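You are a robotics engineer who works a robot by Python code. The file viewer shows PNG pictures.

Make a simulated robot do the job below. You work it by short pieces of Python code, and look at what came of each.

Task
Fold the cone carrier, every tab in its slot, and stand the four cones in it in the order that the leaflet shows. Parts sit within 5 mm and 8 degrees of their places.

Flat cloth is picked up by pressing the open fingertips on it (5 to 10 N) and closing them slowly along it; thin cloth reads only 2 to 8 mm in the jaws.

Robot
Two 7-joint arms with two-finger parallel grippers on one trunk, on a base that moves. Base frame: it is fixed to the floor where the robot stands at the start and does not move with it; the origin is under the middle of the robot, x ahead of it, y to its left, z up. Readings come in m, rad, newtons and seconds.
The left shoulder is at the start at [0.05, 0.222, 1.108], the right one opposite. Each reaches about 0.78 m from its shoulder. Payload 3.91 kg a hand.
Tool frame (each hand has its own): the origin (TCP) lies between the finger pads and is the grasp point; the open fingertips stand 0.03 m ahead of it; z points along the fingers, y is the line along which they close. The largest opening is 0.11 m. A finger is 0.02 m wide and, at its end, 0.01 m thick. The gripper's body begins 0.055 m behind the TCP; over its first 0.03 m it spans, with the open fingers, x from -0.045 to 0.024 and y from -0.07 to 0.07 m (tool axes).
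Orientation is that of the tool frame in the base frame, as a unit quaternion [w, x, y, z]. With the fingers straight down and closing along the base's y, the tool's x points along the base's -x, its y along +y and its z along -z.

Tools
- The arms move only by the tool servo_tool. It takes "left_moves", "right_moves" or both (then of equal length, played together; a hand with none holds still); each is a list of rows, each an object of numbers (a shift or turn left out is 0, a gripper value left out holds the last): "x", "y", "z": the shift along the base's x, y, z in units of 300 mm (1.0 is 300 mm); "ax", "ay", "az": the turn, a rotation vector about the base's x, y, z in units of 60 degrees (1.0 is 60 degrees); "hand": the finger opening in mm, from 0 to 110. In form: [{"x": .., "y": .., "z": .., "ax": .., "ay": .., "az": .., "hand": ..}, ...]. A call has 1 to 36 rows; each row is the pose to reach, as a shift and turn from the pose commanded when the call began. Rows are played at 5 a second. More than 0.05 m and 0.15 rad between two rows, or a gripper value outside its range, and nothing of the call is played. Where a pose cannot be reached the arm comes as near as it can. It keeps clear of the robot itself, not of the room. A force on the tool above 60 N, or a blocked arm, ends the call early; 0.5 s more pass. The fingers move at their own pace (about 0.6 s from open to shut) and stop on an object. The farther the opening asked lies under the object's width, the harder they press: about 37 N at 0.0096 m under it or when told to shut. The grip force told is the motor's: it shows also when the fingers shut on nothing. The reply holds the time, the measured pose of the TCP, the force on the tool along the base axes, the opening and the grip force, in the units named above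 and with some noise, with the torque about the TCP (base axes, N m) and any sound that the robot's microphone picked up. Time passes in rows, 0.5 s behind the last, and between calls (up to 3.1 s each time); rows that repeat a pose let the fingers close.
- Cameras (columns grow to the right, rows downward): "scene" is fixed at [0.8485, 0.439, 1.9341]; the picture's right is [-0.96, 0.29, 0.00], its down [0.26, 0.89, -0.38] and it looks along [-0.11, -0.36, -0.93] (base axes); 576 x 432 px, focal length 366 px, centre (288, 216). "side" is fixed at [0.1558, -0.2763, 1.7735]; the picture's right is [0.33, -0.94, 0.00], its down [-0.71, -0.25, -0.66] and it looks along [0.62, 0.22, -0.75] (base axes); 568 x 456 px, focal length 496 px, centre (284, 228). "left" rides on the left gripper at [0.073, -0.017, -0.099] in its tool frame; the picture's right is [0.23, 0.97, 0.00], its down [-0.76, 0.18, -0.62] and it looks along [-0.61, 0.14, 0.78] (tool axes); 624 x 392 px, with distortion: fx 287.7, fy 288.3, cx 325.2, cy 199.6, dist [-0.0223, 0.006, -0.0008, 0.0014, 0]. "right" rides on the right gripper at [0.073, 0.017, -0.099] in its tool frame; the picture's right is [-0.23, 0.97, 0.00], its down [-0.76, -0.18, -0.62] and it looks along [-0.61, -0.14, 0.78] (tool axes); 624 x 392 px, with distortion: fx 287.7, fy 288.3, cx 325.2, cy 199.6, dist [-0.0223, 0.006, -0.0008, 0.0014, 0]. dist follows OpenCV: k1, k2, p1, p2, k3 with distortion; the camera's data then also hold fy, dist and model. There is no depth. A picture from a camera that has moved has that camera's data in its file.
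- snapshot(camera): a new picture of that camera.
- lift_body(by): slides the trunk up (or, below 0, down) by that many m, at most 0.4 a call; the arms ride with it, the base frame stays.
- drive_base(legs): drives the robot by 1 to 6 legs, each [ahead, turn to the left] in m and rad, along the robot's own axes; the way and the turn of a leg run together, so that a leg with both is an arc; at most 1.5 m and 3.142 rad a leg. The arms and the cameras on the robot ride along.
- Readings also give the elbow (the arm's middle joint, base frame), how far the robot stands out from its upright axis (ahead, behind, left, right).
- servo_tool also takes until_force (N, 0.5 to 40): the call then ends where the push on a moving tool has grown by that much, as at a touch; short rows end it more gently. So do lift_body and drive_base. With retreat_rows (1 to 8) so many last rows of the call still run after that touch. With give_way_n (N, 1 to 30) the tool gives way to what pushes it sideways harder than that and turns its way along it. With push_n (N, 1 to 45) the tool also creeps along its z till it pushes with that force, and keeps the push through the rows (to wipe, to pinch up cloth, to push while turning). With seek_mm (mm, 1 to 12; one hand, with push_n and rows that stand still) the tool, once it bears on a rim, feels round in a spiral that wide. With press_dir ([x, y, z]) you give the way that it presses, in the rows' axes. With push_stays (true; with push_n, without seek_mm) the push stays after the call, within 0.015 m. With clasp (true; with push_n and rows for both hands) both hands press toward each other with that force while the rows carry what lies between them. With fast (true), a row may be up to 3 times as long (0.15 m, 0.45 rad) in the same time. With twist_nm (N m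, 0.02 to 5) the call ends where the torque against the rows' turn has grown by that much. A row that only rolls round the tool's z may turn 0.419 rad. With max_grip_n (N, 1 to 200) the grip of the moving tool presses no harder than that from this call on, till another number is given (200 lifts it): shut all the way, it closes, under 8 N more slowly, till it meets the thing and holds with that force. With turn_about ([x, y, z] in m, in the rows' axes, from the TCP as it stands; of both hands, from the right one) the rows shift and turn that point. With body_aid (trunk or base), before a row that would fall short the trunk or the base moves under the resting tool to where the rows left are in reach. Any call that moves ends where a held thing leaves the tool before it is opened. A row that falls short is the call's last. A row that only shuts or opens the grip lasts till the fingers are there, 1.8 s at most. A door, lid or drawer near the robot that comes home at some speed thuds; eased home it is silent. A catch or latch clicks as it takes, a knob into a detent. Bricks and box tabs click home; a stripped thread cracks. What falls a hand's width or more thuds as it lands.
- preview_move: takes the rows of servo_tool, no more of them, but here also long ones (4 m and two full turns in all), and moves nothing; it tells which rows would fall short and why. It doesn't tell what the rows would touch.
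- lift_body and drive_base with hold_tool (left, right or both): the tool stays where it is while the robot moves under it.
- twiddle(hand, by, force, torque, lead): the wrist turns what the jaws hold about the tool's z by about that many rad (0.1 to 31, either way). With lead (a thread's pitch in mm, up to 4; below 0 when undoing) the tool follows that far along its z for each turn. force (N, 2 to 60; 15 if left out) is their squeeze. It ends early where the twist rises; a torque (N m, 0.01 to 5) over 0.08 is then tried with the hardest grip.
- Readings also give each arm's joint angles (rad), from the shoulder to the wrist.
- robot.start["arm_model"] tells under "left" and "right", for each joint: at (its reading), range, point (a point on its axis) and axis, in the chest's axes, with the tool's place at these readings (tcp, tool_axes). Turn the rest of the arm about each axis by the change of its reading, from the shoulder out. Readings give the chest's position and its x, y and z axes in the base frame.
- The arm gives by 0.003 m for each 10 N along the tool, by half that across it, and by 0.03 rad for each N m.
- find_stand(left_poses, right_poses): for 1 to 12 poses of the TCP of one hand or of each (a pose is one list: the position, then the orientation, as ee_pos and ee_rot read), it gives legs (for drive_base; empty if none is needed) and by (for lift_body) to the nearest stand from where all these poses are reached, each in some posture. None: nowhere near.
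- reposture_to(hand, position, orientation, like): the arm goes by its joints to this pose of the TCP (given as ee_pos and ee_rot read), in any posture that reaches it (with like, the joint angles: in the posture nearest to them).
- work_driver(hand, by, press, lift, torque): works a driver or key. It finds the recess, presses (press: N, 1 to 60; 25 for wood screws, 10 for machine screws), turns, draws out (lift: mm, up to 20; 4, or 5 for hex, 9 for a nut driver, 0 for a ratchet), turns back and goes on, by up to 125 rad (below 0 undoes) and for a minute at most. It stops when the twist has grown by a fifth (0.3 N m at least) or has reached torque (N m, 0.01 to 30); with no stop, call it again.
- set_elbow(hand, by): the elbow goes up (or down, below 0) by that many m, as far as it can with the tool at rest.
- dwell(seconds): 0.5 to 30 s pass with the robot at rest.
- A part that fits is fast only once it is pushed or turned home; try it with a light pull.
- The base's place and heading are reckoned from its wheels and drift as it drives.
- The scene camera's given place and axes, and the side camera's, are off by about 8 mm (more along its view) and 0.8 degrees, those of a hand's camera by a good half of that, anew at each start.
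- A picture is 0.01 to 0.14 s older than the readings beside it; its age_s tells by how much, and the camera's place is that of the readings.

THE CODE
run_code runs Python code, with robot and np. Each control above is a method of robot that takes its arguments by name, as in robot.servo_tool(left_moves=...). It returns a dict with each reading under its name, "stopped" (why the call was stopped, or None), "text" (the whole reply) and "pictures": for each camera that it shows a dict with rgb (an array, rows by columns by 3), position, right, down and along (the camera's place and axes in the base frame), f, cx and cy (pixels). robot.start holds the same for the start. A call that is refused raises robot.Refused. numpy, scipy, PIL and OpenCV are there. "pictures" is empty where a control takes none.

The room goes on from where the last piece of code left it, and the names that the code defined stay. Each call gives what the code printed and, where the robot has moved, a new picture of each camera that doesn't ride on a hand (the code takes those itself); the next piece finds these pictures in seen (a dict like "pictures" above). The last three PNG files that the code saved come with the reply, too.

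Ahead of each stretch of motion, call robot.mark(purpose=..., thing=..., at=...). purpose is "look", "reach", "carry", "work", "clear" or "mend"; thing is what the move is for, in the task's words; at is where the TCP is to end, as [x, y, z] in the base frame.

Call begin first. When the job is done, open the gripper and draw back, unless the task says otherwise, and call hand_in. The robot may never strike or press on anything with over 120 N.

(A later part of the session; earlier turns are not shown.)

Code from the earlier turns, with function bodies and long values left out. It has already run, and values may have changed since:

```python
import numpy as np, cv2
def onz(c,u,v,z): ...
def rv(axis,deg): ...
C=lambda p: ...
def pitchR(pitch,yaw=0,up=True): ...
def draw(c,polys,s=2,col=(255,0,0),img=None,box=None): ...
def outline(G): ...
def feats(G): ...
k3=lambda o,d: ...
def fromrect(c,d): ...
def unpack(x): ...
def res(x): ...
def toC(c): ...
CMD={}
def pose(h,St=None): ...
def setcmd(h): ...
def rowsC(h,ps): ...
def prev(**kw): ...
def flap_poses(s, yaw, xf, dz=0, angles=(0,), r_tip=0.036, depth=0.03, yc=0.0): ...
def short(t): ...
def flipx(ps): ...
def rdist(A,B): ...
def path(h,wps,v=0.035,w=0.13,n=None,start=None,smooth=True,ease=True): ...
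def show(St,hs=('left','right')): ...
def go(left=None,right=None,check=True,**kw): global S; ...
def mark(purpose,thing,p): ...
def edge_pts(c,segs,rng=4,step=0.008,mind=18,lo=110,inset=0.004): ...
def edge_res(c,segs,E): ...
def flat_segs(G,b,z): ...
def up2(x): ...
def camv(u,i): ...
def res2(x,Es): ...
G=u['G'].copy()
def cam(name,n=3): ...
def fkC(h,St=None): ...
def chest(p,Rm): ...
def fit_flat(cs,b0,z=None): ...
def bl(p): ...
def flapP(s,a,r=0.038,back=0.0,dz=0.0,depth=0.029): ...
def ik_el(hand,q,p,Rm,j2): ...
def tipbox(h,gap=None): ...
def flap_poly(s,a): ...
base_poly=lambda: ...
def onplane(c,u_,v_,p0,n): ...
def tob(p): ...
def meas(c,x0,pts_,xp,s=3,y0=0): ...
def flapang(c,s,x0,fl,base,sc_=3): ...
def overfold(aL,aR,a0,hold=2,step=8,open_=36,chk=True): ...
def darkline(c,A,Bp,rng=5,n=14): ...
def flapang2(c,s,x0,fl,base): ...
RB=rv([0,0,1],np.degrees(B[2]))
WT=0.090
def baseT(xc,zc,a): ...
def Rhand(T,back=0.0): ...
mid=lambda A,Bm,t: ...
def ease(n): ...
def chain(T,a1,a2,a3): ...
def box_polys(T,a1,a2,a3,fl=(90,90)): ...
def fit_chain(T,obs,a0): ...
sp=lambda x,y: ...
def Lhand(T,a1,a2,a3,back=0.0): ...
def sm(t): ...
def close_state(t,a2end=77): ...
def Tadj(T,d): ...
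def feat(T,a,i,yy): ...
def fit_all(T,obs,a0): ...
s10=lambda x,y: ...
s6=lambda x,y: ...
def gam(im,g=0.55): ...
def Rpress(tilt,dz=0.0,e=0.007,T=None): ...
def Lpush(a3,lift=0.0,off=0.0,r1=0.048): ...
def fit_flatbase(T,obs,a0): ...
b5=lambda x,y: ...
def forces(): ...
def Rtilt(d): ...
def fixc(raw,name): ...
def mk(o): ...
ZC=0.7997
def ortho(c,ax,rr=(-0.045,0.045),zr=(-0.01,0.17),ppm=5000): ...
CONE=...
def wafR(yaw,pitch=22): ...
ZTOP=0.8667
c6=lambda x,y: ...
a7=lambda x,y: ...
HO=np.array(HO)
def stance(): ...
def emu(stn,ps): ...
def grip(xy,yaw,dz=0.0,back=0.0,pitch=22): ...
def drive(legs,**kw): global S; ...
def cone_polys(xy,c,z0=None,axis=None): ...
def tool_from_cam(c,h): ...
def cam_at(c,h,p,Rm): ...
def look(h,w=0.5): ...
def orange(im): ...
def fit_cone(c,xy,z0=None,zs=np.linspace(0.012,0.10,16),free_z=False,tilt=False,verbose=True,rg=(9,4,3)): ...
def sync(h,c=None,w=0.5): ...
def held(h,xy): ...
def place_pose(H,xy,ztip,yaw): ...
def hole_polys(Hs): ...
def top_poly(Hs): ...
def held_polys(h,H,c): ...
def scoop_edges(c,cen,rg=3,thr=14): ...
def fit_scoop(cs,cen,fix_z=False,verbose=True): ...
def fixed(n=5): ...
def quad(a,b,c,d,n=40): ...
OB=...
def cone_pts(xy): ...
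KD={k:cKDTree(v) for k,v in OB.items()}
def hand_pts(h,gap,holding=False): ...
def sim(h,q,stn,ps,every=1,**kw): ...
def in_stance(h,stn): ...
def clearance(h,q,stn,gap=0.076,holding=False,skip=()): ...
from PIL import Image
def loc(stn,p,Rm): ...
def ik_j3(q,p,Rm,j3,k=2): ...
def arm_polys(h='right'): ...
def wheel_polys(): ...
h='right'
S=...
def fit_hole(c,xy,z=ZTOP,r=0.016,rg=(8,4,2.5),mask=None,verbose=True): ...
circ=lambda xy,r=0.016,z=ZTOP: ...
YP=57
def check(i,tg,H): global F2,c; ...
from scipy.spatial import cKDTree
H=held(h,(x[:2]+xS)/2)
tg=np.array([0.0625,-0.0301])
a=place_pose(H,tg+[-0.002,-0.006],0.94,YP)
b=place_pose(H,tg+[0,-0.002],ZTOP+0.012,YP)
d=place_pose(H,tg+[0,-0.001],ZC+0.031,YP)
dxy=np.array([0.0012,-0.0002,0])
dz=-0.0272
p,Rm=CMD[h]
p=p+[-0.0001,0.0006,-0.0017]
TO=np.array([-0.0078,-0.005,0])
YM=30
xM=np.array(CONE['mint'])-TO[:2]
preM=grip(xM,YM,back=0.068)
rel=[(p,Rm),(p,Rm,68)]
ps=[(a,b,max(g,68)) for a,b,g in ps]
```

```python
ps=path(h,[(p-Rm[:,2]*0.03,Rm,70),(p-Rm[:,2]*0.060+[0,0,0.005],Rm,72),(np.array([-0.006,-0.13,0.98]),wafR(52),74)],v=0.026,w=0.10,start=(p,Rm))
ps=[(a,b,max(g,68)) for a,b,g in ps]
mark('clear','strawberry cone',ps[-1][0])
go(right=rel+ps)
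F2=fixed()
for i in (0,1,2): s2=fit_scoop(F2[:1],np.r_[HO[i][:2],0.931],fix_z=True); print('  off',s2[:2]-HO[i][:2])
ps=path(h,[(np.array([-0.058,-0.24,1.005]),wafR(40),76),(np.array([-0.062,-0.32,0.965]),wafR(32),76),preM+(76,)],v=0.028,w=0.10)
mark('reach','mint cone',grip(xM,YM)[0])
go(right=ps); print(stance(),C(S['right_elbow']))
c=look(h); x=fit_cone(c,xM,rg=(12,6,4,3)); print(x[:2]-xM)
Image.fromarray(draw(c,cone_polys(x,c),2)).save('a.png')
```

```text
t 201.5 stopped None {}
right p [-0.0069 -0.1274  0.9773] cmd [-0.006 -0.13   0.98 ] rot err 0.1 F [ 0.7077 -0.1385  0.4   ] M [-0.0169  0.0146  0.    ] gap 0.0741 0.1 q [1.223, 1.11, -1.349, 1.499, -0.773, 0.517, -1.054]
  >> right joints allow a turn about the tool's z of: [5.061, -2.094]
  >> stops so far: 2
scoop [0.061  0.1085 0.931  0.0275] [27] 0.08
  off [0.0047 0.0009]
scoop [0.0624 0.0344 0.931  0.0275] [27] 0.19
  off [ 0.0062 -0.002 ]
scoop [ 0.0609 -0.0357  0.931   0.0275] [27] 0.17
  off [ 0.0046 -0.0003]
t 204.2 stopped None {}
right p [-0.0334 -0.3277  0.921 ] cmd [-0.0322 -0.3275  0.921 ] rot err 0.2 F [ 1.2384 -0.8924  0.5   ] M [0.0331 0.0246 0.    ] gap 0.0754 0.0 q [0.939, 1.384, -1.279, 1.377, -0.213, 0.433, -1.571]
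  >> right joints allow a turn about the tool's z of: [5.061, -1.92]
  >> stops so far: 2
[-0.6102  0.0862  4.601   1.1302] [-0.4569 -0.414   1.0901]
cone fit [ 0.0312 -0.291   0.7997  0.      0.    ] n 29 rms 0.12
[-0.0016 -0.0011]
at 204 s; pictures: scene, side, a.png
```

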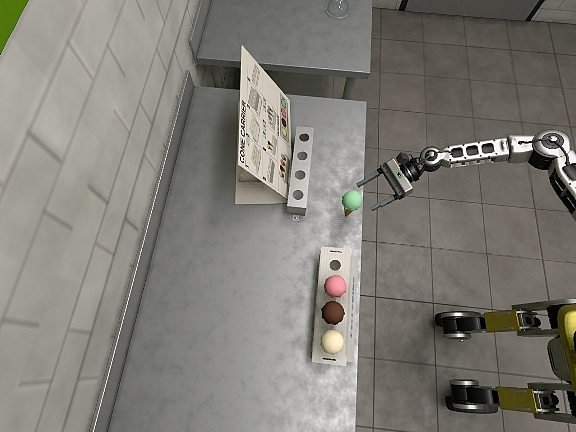

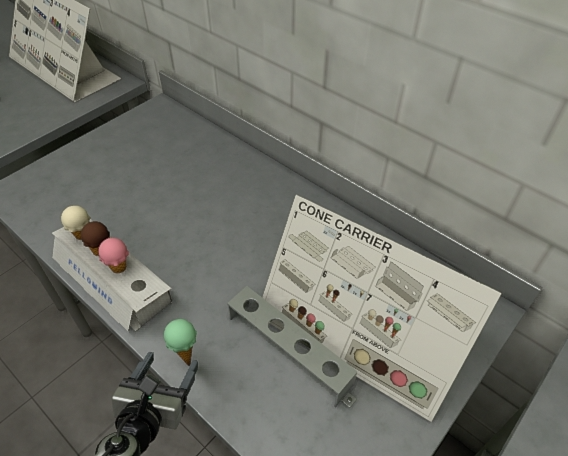

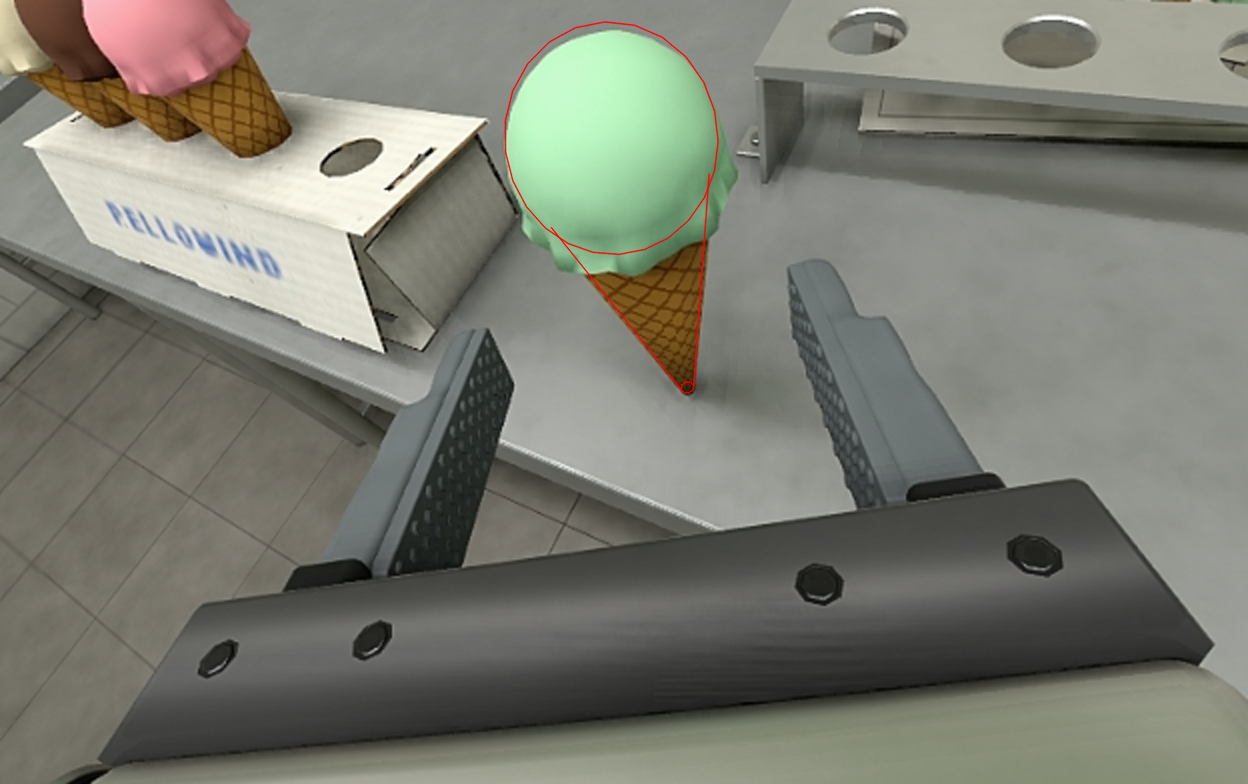

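```python
print(S['text'])
c=cam_at(cam(h,6),h,*CMD[h]); cR=c
Image.fromarray(cv2.resize(c['rgb'][20:200,0:280],None,fx=5,fy=5,interpolation=cv2.INTER_CUBIC)).save('a.png')
F2=fixed(8)
Image.fromarray(np.hstack([cv2.resize(F2[1]['rgb'][195:345,40:190],None,fx=6,fy=6,interpolation=cv2.INTER_CUBIC),cv2.resize(F2[0]['rgb'][230:380,295:375],None,fx=6,fy=6,interpolation=cv2.INTER_CUBIC)])).save('b.png')
cL=cam('left',4); Image.fromarray(cv2.resize(cL['rgb'],None,fx=2,fy=2,interpolation=cv2.INTER_CUBIC)).save('c.png')
```

```text
t: 204.2
left_ee_pos: [0.4727, 0.7727, 1.0049]
left_ee_rot: [0.351, 0.645, -0.521, 0.436]
left_contact_force: [-0.5, -0.4, -0.1]
left_moment: [-0.03, 0.01, 0.0]
left_finger_gap: 0.0758
left_gripper_force: 0.1
left_joint angles: [1.539, 1.923, -1.789, 2.447, -0.672, 0.531, -1.227]
left_elbow: [0.2317, 1.144, 1.1305]
right_ee_pos: [0.4828, 0.0472, 0.921]
right_ee_rot: [-0.037, 0.827, 0.053, 0.559]
right_contact_force: [0.8, -1.3, 0.5]
right_moment: [0.04, 0.01, 0.0]
right_finger_gap: 0.0754
right_gripper_force: 0.0
right_joint angles: [0.939, 1.384, -1.279, 1.377, -0.213, 0.433, -1.571]
right_elbow: [0.0587, 0.1304, 1.0901]
right joints allow a turn about the tool's z of: [5.061, -1.92]
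trunk travel left (down, up): [-0.371, 0.112]
robot x, y, heading: [0.1086, 0.6525, -0.313]
stands out: [0.591, 0.293, 0.572, 0.585]
chest position: [0.1096, 0.6511, 1.1302]
chest axes: [[0.951, -0.3093, 0.0001], [0.3093, 0.951, -0.0001], [-0.0001, 0.0001, 1.0]]
stops so far: 2
at 204 s; pictures: a.png, b.png, c.png
```

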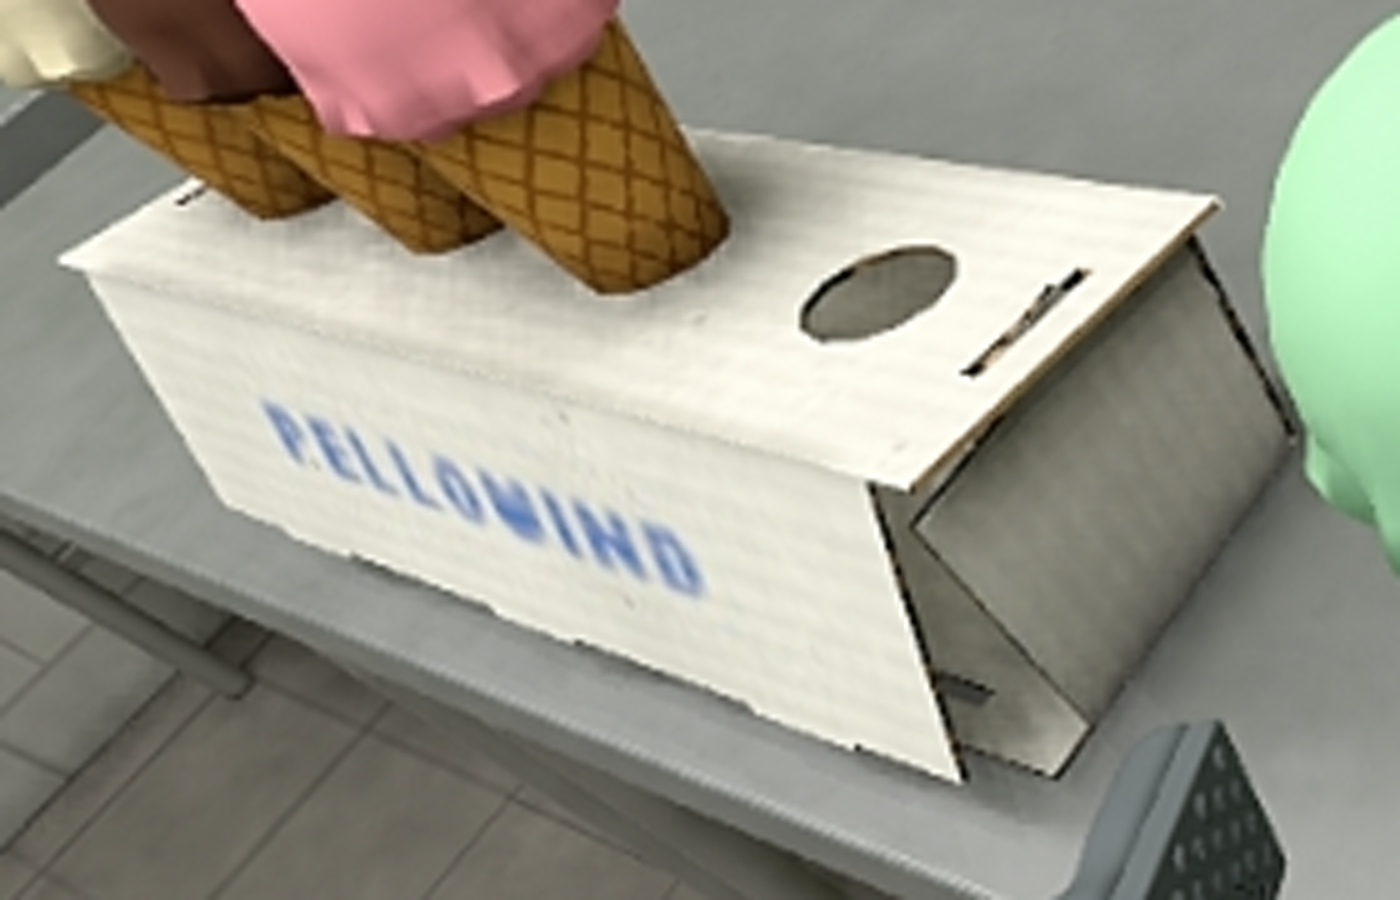

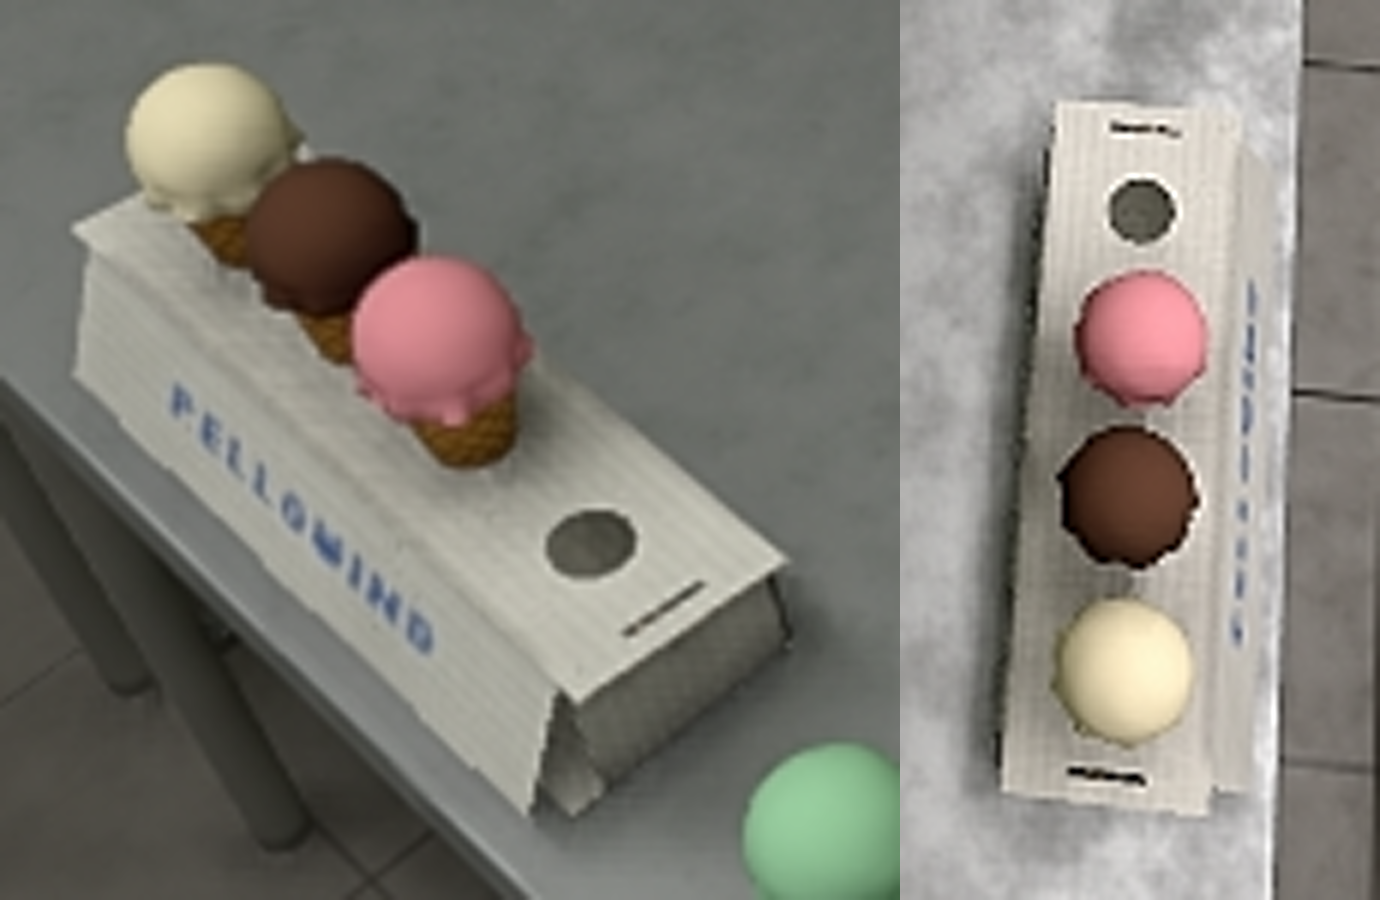

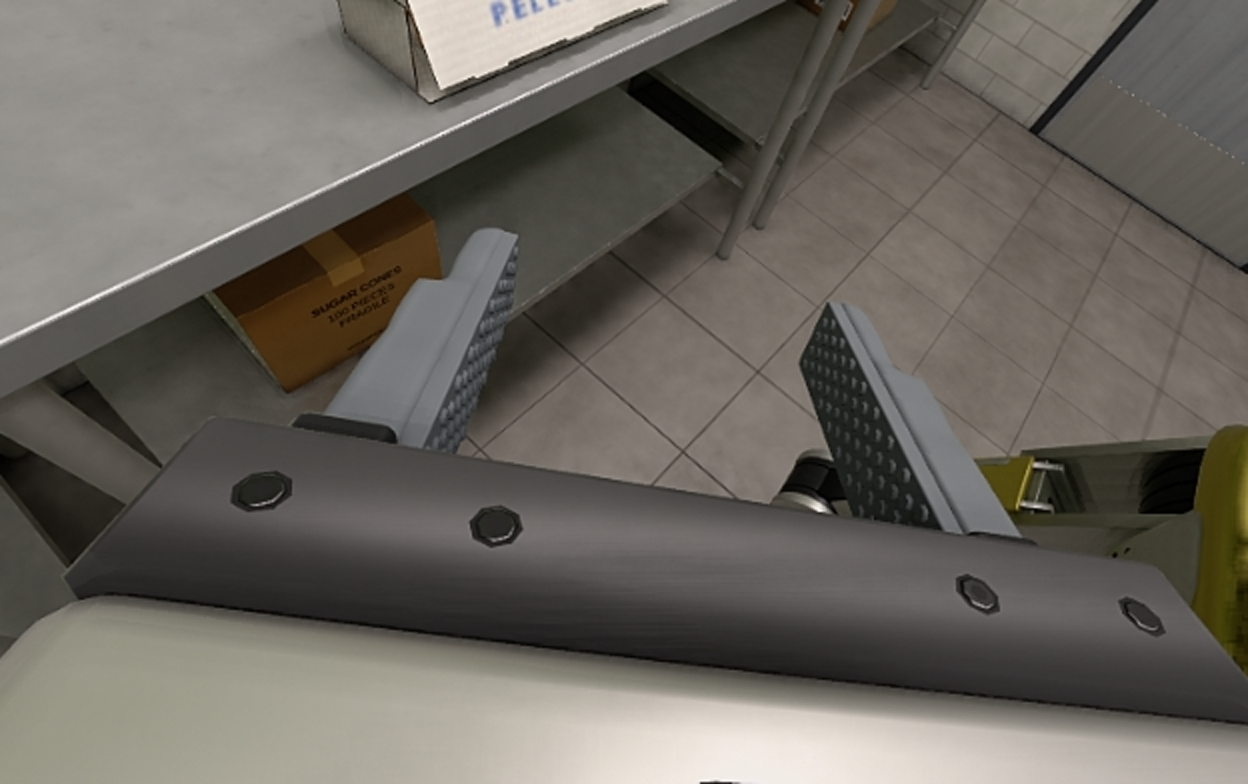

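```python
print(G); print(np.array(outline(G)).round(4).tolist()); print(RB)
TO=np.r_[np.array(CONE['mint'])-x[:2],0]; xM=x[:2].copy(); print(TO)
def shift(c,d): e=dict(c); e['position']=np.array(c['position'])+d; return e
cRt=shift(cR,TO); cLt=shift(cL,TO)
A5=lambda x,y:np.array([x/5,20+y/5]); B6=lambda x,y:np.array([40+x/6,195+y/6]); C6=lambda x,y:np.array([295+(x-900)/6,230+y/6])
sc,sd=F2
obs=[(cRt,2,.1616,A5(60,262)),(cRt,2,-.1616,A5(912,490)),(cRt,1,-.1616,A5(1220,203)),(cRt,2,-.1496,A5(872,485)),(cRt,3,-.1496,A5(963,782)),(cRt,3,.1496,A5(225,503)),(cRt,-1,-.1496,A5(1057,777)),(cRt,0,-.1496,A5(1297,435)),
(sd,2,.1616,B6(73,230)),(sd,2,-.1616,B6(580,700)),(sd,1,-.1616,B6(792,560)),(sd,3,.1496,B6(75,378)),(sd,3,-.1496,B6(533,820)),(sd,-1,-.1496,B6(578,815)),(sd,0,-.1496,B6(793,640)),
(sc,1,-.1616,C6(1057,102)),(sc,1,.1616,C6(1003,790)),(sc,2,.1616,C6(1207,815)),(sc,3,.1496,C6(1245,793))]
T0=(np.array([0.1013,0.0,0.801]),np.eye(3))
xx,fr=fit_all(T0,obs,np.array([88,88,70.])); print(xx.round(4),fr.round(1))
Tn=Tadj(T0,xx[3:]); P_,Rs=chain(Tn,*xx[:3]); print('chain',[p.round(4) for p in P_],'base front',feat(Tn,xx[:3],-1,0))
Image.fromarray(draw(cRt,box_polys(Tn,*xx[:3]),5,box=(0,20,280,200))).save('a.png')
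Image.fromarray(draw(cLt,[],7,box=(160,0,350,70))).save('c.png')
Image.fromarray(draw(cRt,[],12,box=(160,50,270,185))).save('b.png')
```

```text
[0.1496 0.011  0.1001 0.0651 0.0916 0.0641 0.0639 0.0138 0.0994 0.012 ]
[[0.0, 0.0], [0.0, 0.1496], [0.0138, 0.1496], [0.0138, 0.2136], [0.0994, 0.2136], [0.0994, 0.1496], [0.1653, 0.1496], [0.1653, 0.1616], [0.2569, 0.1616], [0.2569, 0.1496], [0.3209, 0.1496], [0.3209, 0.0], [0.3209, 0.0], [0.3209, -0.1496], [0.2569, -0.1496], [0.2569, -0.1616], [0.1653, -0.1616], [0.1653, -0.1496], [0.0994, -0.1496], [0.0994, -0.2136], [0.0138, -0.2136], [0.0138, -0.1496], [0.0, -0.1496], [0.0, 0.0]]
[[ 1.    -0.004  0.   ]
 [ 0.004  1.     0.   ]
 [ 0.     0.     1.   ]]
[-0.0062 -0.0039  0.    ]
[89.283  83.9617 70.6965  0.0027  0.0002 -0.0004  0.1504 -0.5893  0.2775] [-0.7  0.2  0.8  0.1 -0.6 -0.2 -0.7 -1.4  1.1  1.   0.2  1.4  0.7 -0.6
 -0.1  0.6  0.4 -1.3 -0.1  0.4 -1.   0.3  0.3 -1.2 -0.8 -0.1 -0.6  0.1
 -0.3  0.4  0.2 -0.7 -0.8 -0.  -0.7  0.   0.5  0.3  0.4  0.  -0.1  0.1
 -0.2  0.1]
chain [array([0.104 , 0.0002, 0.8006]), array([ 0.105 , -0.0002,  0.8661]), array([0.0156, 0.0007, 0.8769]), array([-0.0129,  0.0013,  0.819 ])] base front [0.0028 0.0012 0.8008]
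at 204 s; pictures: a.png, c.png, b.png
```

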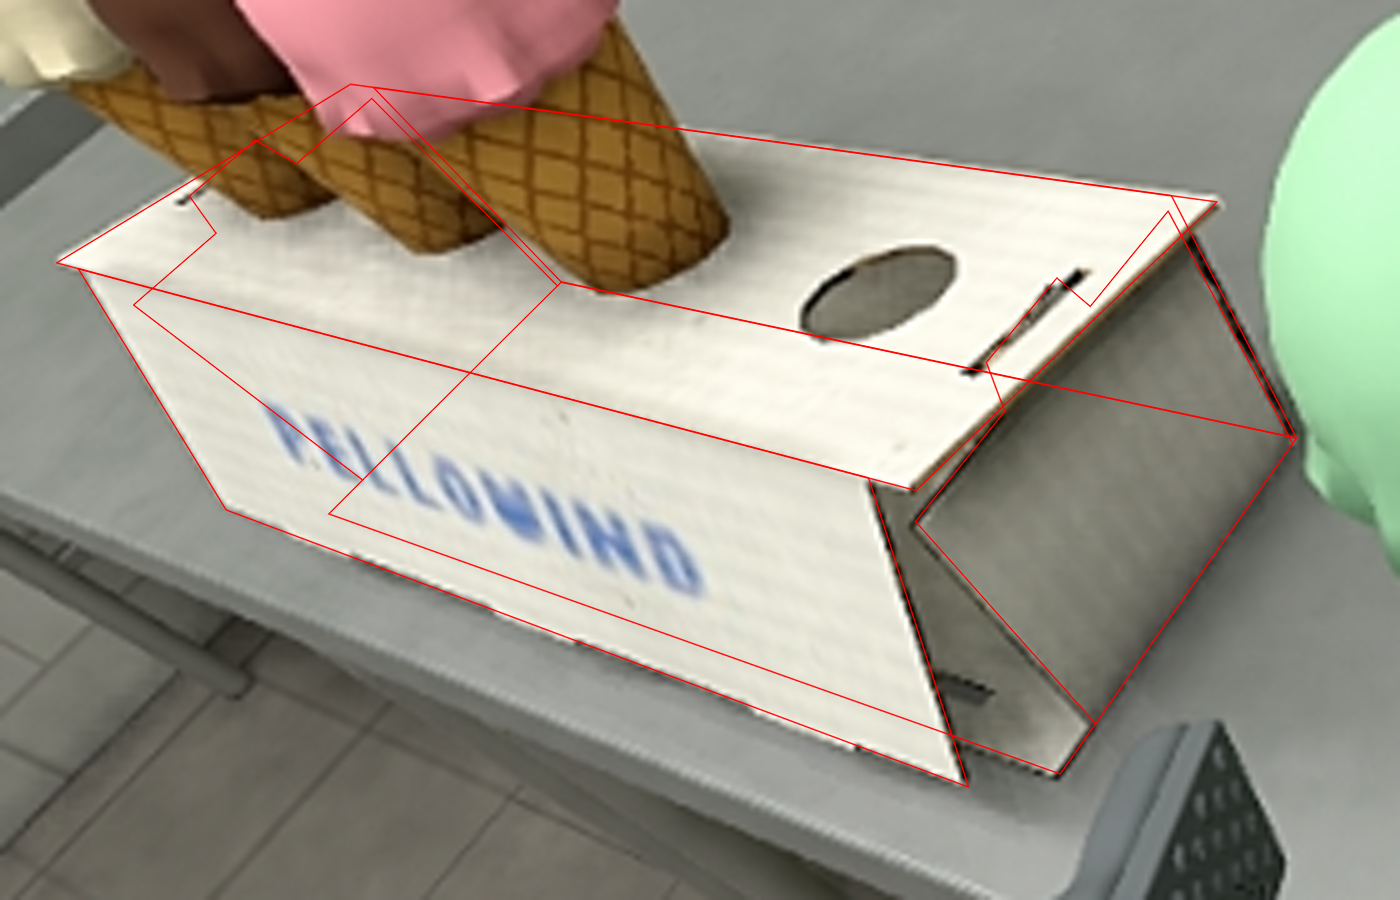

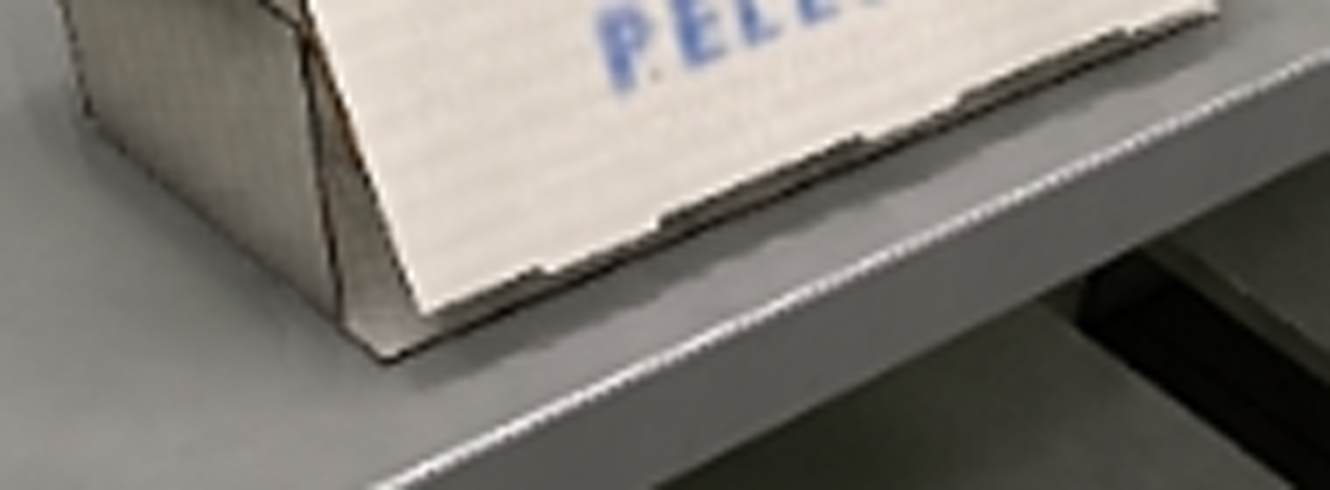

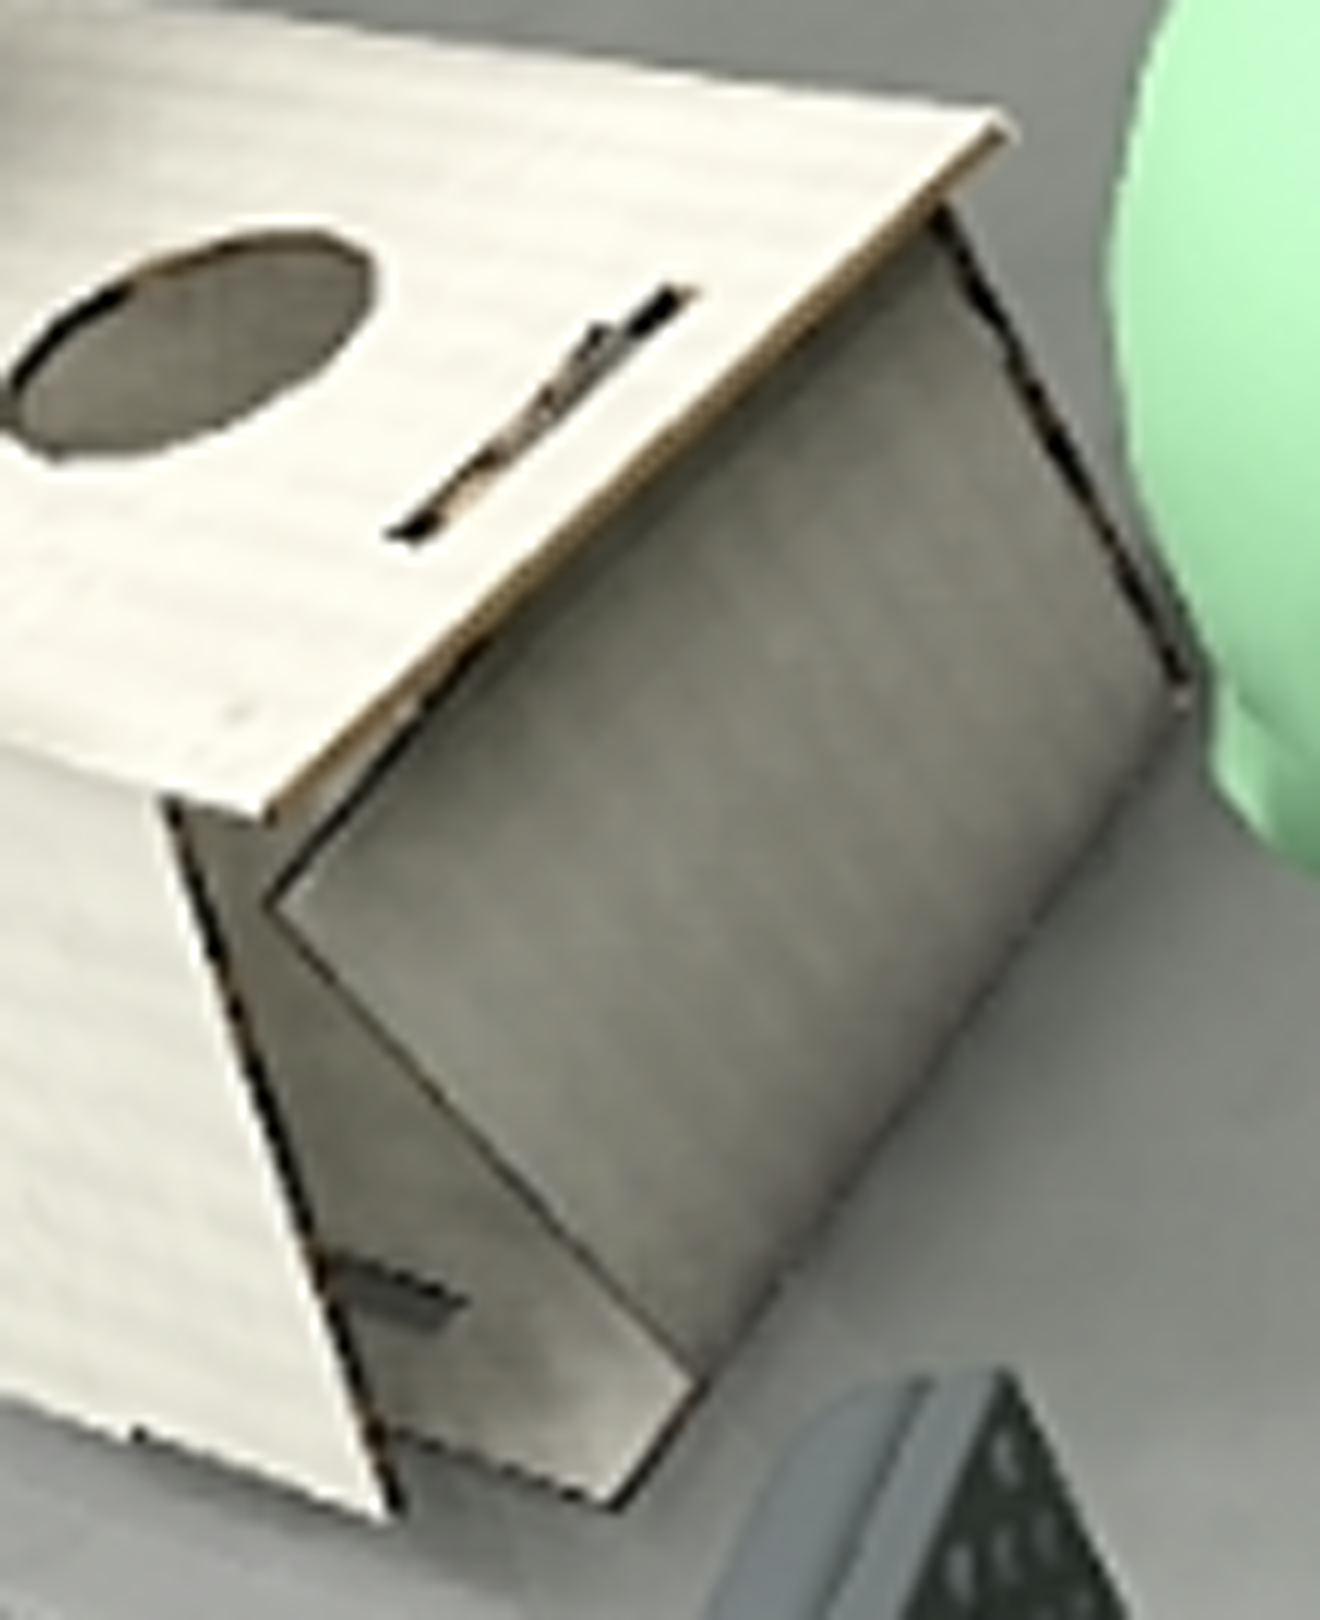

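```python
for i in (0,1,2): s2=fit_scoop(F2,np.r_[HO[i][:2]+[0.005,0],0.932])
PS=65
def strad(T,dx,zlow,yt=-0.115,pitch=PS):
    """fingers astride the carrier; dx from the middle of the top, zlow = lowest finger corner"""
    o,Rb=T; yaw=np.degrees(np.arctan2(Rb[1,0],Rb[0,0])); Rm=pitchR(pitch,90+yaw); Rz=rv([0,0,1],yaw)
    tip=np.r_[(o+Rz@[-WT/2+dx,yt,0])[:2],zlow+0.01*np.cos(np.radians(pitch))]
    return tip-0.03*Rm[:,2],Rm
To=(Tn[0]-TO,Tn[1])
st=stance(); DF=0.13; A2=st+np.r_[DF*np.cos(np.radians(st[2])),DF*np.sin(np.radians(st[2])),0,0]
ab=emu(A2,[strad(To,0,0.94,-0.122)])[0]; print(ab[0])
p,Rm=CMD[h]
ps=path(h,[(p+[-0.025,-0.005,0.05],wafR(33,25),80),(np.array([-0.075,-0.24,1.0]),wafR(60,45),100),ab+(110,)],v=0.03,w=0.12)
dn=emu(A2,path(h,[strad(To,0,0.885),strad(To,-0.005,0.846),strad(To,0,0.83)],start=strad(To,0,0.94,-0.122)))
print(len(ps),prev(right=ps+dn))
q=sim(h,S['right_joint angles'],st+np.r_[TO[:2],0,0],[(a+TO,b) for a,b,_ in ps],1,gap=0.1)
q=sim(h,q,A2+np.r_[TO[:2],0,0],[strad(Tn,0,0.94,-0.122),strad(Tn,0,0.885),strad(Tn,-0.005,0.846),strad(Tn,0,0.83)],1,gap=0.11,skip=('box',))
```

```text
scoop [0.0607 0.1086 0.9311 0.0275] [27, 27] 0.1
scoop [0.063  0.0343 0.9318 0.0275] [27, 24] 0.18
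scoop [ 0.0602 -0.0354  0.9319  0.0275] [27, 27] 0.15
[-0.0658 -0.1406  0.9714]
13 every row is in reach
0 [-0.047 -0.334  0.938] q [ 0.99  1.43 -1.3   1.42 -0.29  0.45 -1.48] e 0.000 el [-0.47 -0.42  1.1 ] hand-mint 41 wrist-mint 124 hand-box 138
1 [-0.061 -0.336  0.965] q [ 1.07  1.5  -1.32  1.48 -0.45  0.5  -1.31] e 0.000 el [-0.49 -0.43  1.12] hand-mint 53 wrist-mint 145 hand-box 159
2 [-0.068 -0.334  0.977] q [ 1.12  1.5  -1.3   1.48 -0.59  0.62 -1.2 ] e 0.000 el [-0.49 -0.43  1.12] hand-mint 55 wrist-mint 154 hand-box 171
3 [-0.073 -0.32   0.986] q [ 1.17  1.48 -1.28  1.47 -0.73  0.75 -1.11] e 0.000 el [-0.48 -0.43  1.12] hand-mint 48 wrist-mint 154 hand-box 175
4 [-0.077 -0.298  0.993] q [ 1.22  1.45 -1.26  1.49 -0.86  0.87 -1.03] e 0.000 el [-0.47 -0.42  1.12] hand-mint 39 wrist-mint 151 hand-box 174
5 [-0.08  -0.273  0.998] q [ 1.26  1.4  -1.25  1.5  -0.95  0.98 -0.96] e 0.000 el [-0.46 -0.42  1.12] hand-mint 35 wrist-mint 147 hand-box 170
6 [-0.081 -0.25   1.   ] q [ 1.31  1.33 -1.24  1.49 -1.03  1.09 -0.93] e 0.000 el [-0.44 -0.41  1.11] hand-mint 40 wrist-mint 141 hand-box 152
7 [-0.081 -0.231  1.   ] q [ 1.34  1.26 -1.24  1.47 -1.08  1.18 -0.93] e 0.000 el [-0.42 -0.4   1.11] hand-mint 51 wrist-mint 137 hand-box 137
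8 [-0.081 -0.212  0.997] q [ 1.38  1.2  -1.26  1.46 -1.14  1.26 -0.95] e 0.000 el [-0.4  -0.39  1.11] hand-mint 66 hand-box 122 wrist-mint 133
9 [-0.079 -0.192  0.993] q [ 1.41  1.12 -1.28  1.44 -1.18  1.33 -0.97] e 0.000 el [-0.38 -0.38  1.11] hand-mint 78 hand-box 108 wrist-mint 131
10 [-0.077 -0.173  0.986] q [ 1.43  1.04 -1.3   1.4  -1.23  1.39 -1.  ] e 0.000 el [-0.36 -0.37  1.11] hand-mint 86 hand-box 94 hand-strw 118
11 [-0.074 -0.154  0.977] q [ 1.46  0.96 -1.34  1.36 -1.26  1.44 -1.04] e 0.000 el [-0.34 -0.35  1.11] hand-box 83 hand-mint 95 hand-strw 95
12 [-0.072 -0.144  0.971] q [ 1.47  0.91 -1.37  1.34 -1.28  1.47 -1.07] e 0.000 el [-0.33 -0.34  1.11] hand-box 77 hand-strw 84 hand-mint 102
0 [ 0.058 -0.134  0.971] q [ 1.48  0.91 -1.38  1.34 -1.27  1.46 -1.07] e 0.000 el [-0.21 -0.33  1.12] hand-strw 66 hand-mint 93 wrist-mint 113
1 [ 0.058 -0.127  0.916] q [ 1.38  0.9  -1.41  1.33 -1.3   1.35 -1.1 ] e 0.000 el [-0.2  -0.33  1.1 ] hand-strw 59 hand-mint 74 wrist-mint 78
2 [ 0.053 -0.127  0.877] q [ 1.31  0.9  -1.43  1.33 -1.32  1.27 -1.13] e 0.000 el [-0.21 -0.33  1.08] hand-strw 53 wrist-mint 56 hand-mint 62
3 [ 0.058 -0.127  0.861] q [ 1.28  0.87 -1.43  1.29 -1.32  1.25 -1.16] e 0.000 el [-0.2  -0.32  1.07] hand-strw 38 wrist-mint 51 fore-mint 54
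at 204 s; pictures: scene, side
```

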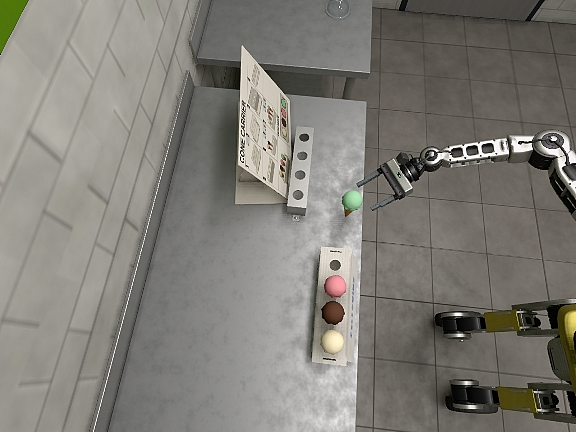

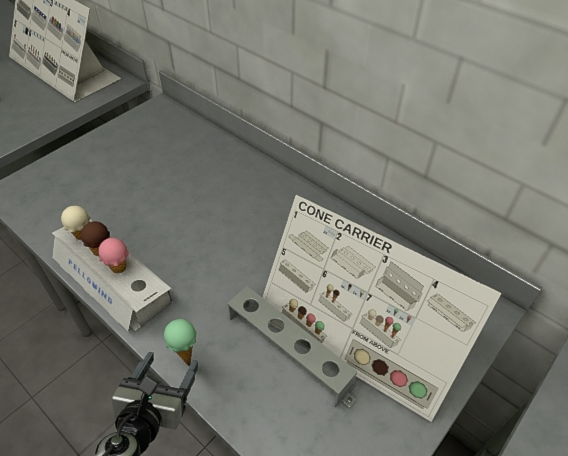

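```python
PS=68
_strad=strad
def strad(T,dx,zlow,yt=-0.115): return _strad(T,dx,zlow,yt,PS)
ab=emu(A2,[strad(To,0,0.935,-0.122)])[0]
ps=path(h,[(p+[-0.025,-0.003,0.055],wafR(34,26),80),(np.array([-0.078,-0.235,1.005]),wafR(62,47),100),ab+(110,)],v=0.03,w=0.12)
mark('mend','carrier front wall',strad(To,0,0.935,-0.122)[0])
if go(right=ps):
    drive([[DF,0]])
    CMD[h]=pose(h); c=look(h); 
    Image.fromarray(draw(c,box_polys(To,*xx[:3]),2)).save('a.png')
    Image.fromarray(draw(c,[],2)).save('b.png')
```

```text
t 207.5 stopped None {}
right p [-0.0645 -0.1374  0.9683] cmd [-0.0658 -0.1392  0.9666] rot err 0.4 F [ 0.0769 -0.1846 -0.5   ] M [-0.01  0.05 -0.03] gap 0.11 0.0 q [1.501, 0.89, -1.417, 1.335, -1.304, 1.466, -1.049]
  >> right joints allow a turn about the tool's z of: [4.363, -1.92]
  >> stops so far: 2
t 209.0 stopped None {}
left p [-0.1965  0.3494  1.0049] cmd [-0.1967  0.3443  1.0057] rot err 0.3 F [ 0.1077  0.2615 -0.5   ] M [ 0.0054  0.0131 -0.03  ] gap 0.0758 0.1 q [1.564, 1.923, -1.817, 2.445, -0.684, 0.534, -1.222]
right p [ 0.0613 -0.1264  0.9682] cmd [ 0.0609 -0.1301  0.9666] rot err 0.4 F [-0.5077  0.4385 -0.4   ] M [-0.0315 -0.0023  0.02  ] gap 0.11 0.1 q [1.501, 0.892, -1.415, 1.337, -1.304, 1.466, -1.049]
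  >> stops so far: 2
stance [-0.485   0.0984  4.6536  1.1302] elbows [-0.5613  0.5998  1.1256] [-0.1965 -0.3208  1.1189]
at 209 s; pictures: scene, side, a.png, b.png
```

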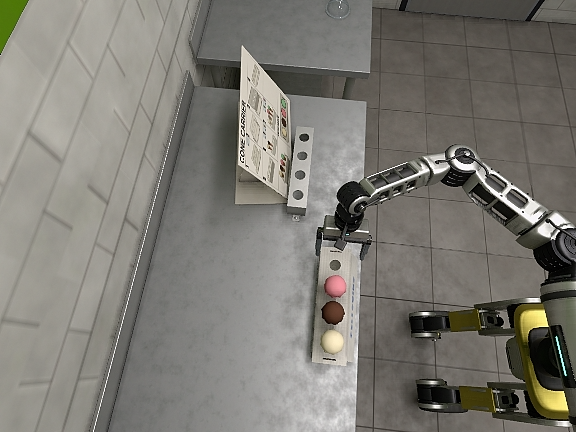

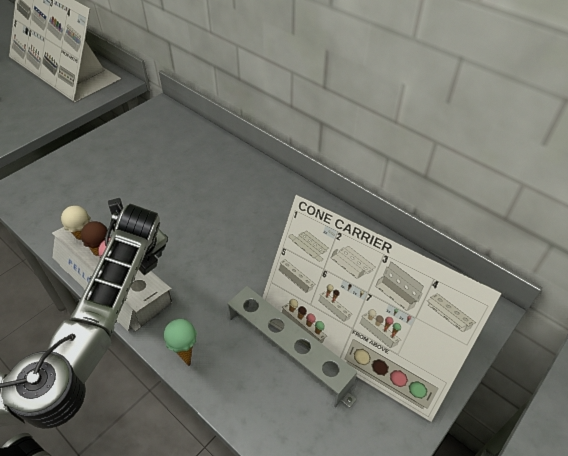

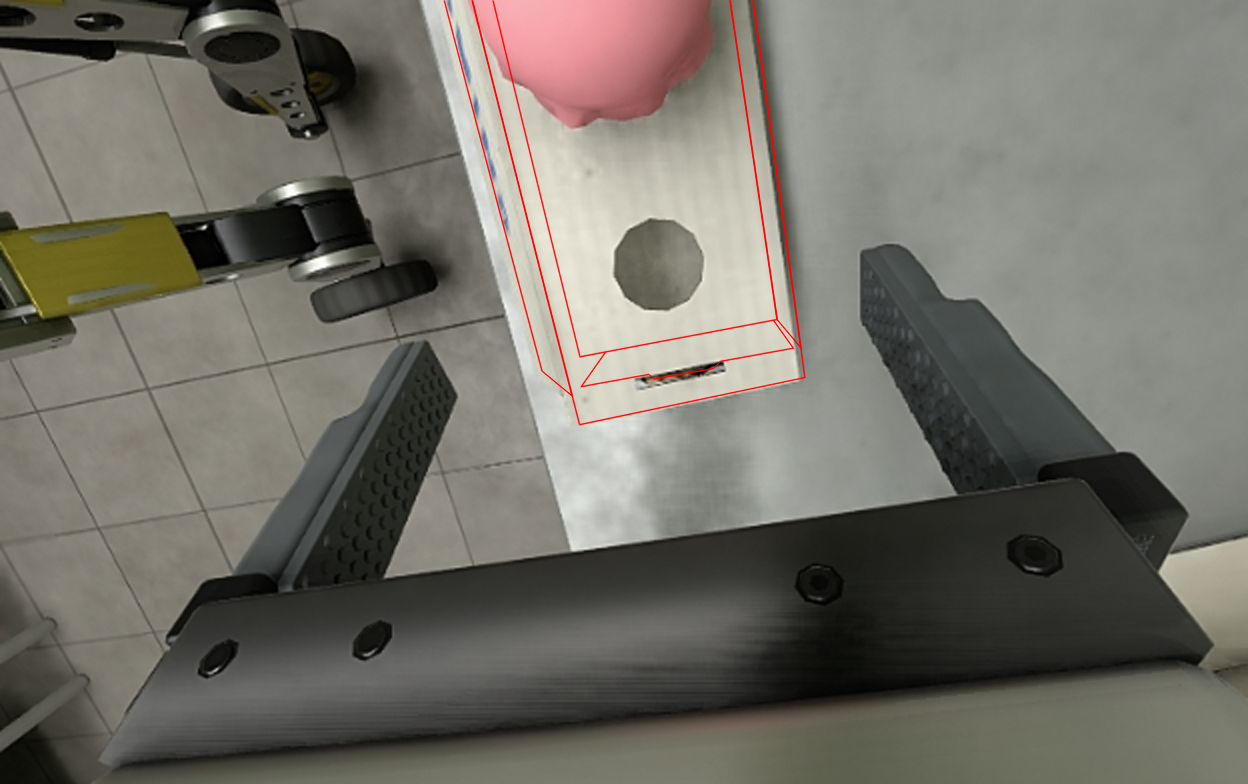

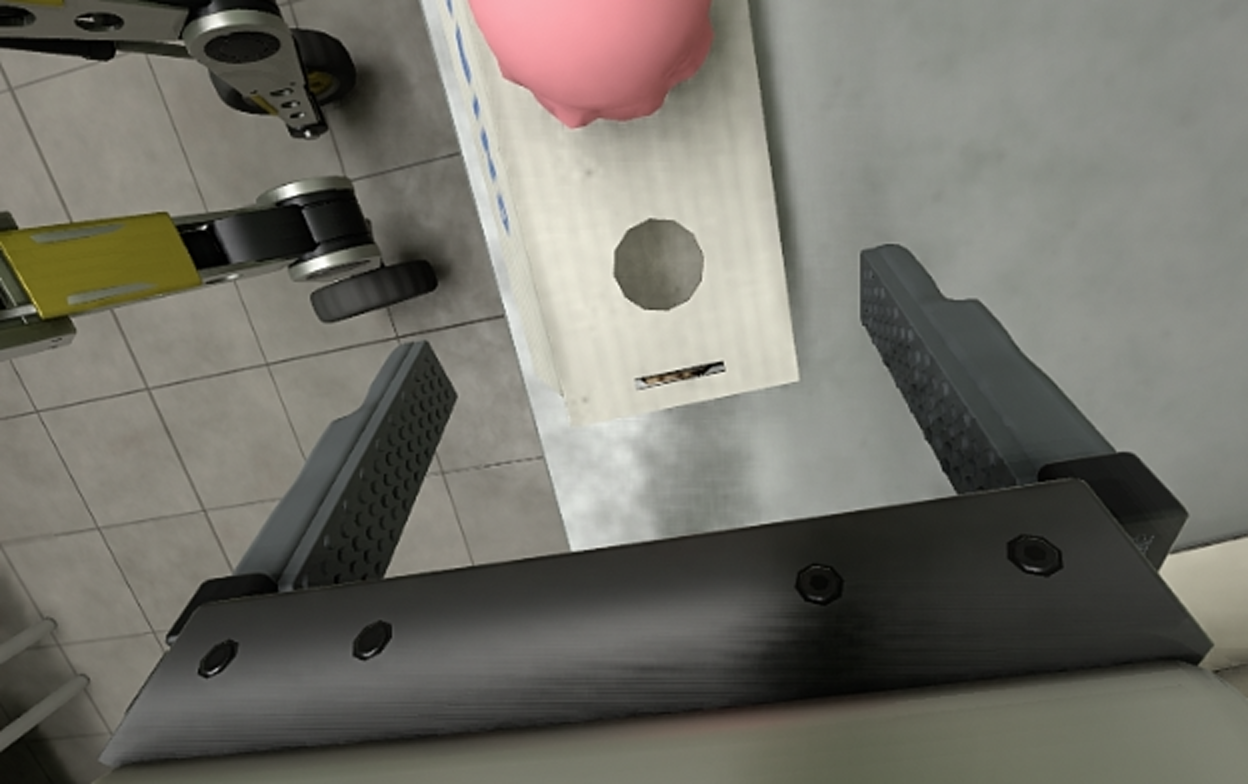

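```python
zt=lambda s:0.8661+0.0009+s*0.0108
pb=onz(c,799/2,381/2,zt(0)); pb2=onz(c,748.5/2,0,zt(0)); pf=onz(c,571/2,425/2,zt(1)); ph=onz(c,658/2,264/2,zt(.5)); sl_=[onz(c,u/2,v/2,zt(s)) for u,v,s in ((636,384,.68),(724,367,.32))]
print(pb,pb2,pf,ph,sl_); print('yaw of back edge',np.degrees(np.arctan2(-(pb2-pb)[0],(pb2-pb)[1])),'width',np.linalg.norm(pb-pf))
Pm,_=chain(To,*xx[:3]); y_=To[1][:,1]
print('model',Pm[1]-.1616*y_,Pm[2]-.1616*y_,(Pm[1]+Pm[2])/2-0.107*y_,'yaw',xx[7])
# counter edge as a heading check
e1=onz(c,419/2,0,ZC); e2=onz(c,568/2,545/2,ZC); print(e1,e2,np.degrees(np.arctan2(-(e1-e2)[0],(e1-e2)[1])))
Image.fromarray(draw(c,[],8,img=gam(c['rgb'],2.0),box=(250,150,420,230))).save('a.png')
```

```text
[ 0.1069 -0.1583  0.867 ] [ 0.1093 -0.0273  0.867 ] [ 0.0173 -0.156   0.8778] [ 0.0631 -0.1034  0.8724] [array([ 0.0455, -0.1455,  0.8743]), array([ 0.0796, -0.1464,  0.8705])]
yaw of back edge -1.057128183592483 width 0.09029654383120571
model [ 0.1095 -0.1579  0.8653] [ 0.0202 -0.157   0.8761] [ 0.0654 -0.1029  0.871 ] yaw -0.5893034075078345
[-0.0243  0.0285  0.7997] [-0.0274 -0.2508  0.7997] -0.6464651996984749
at 209 s; pictures: a.png
```

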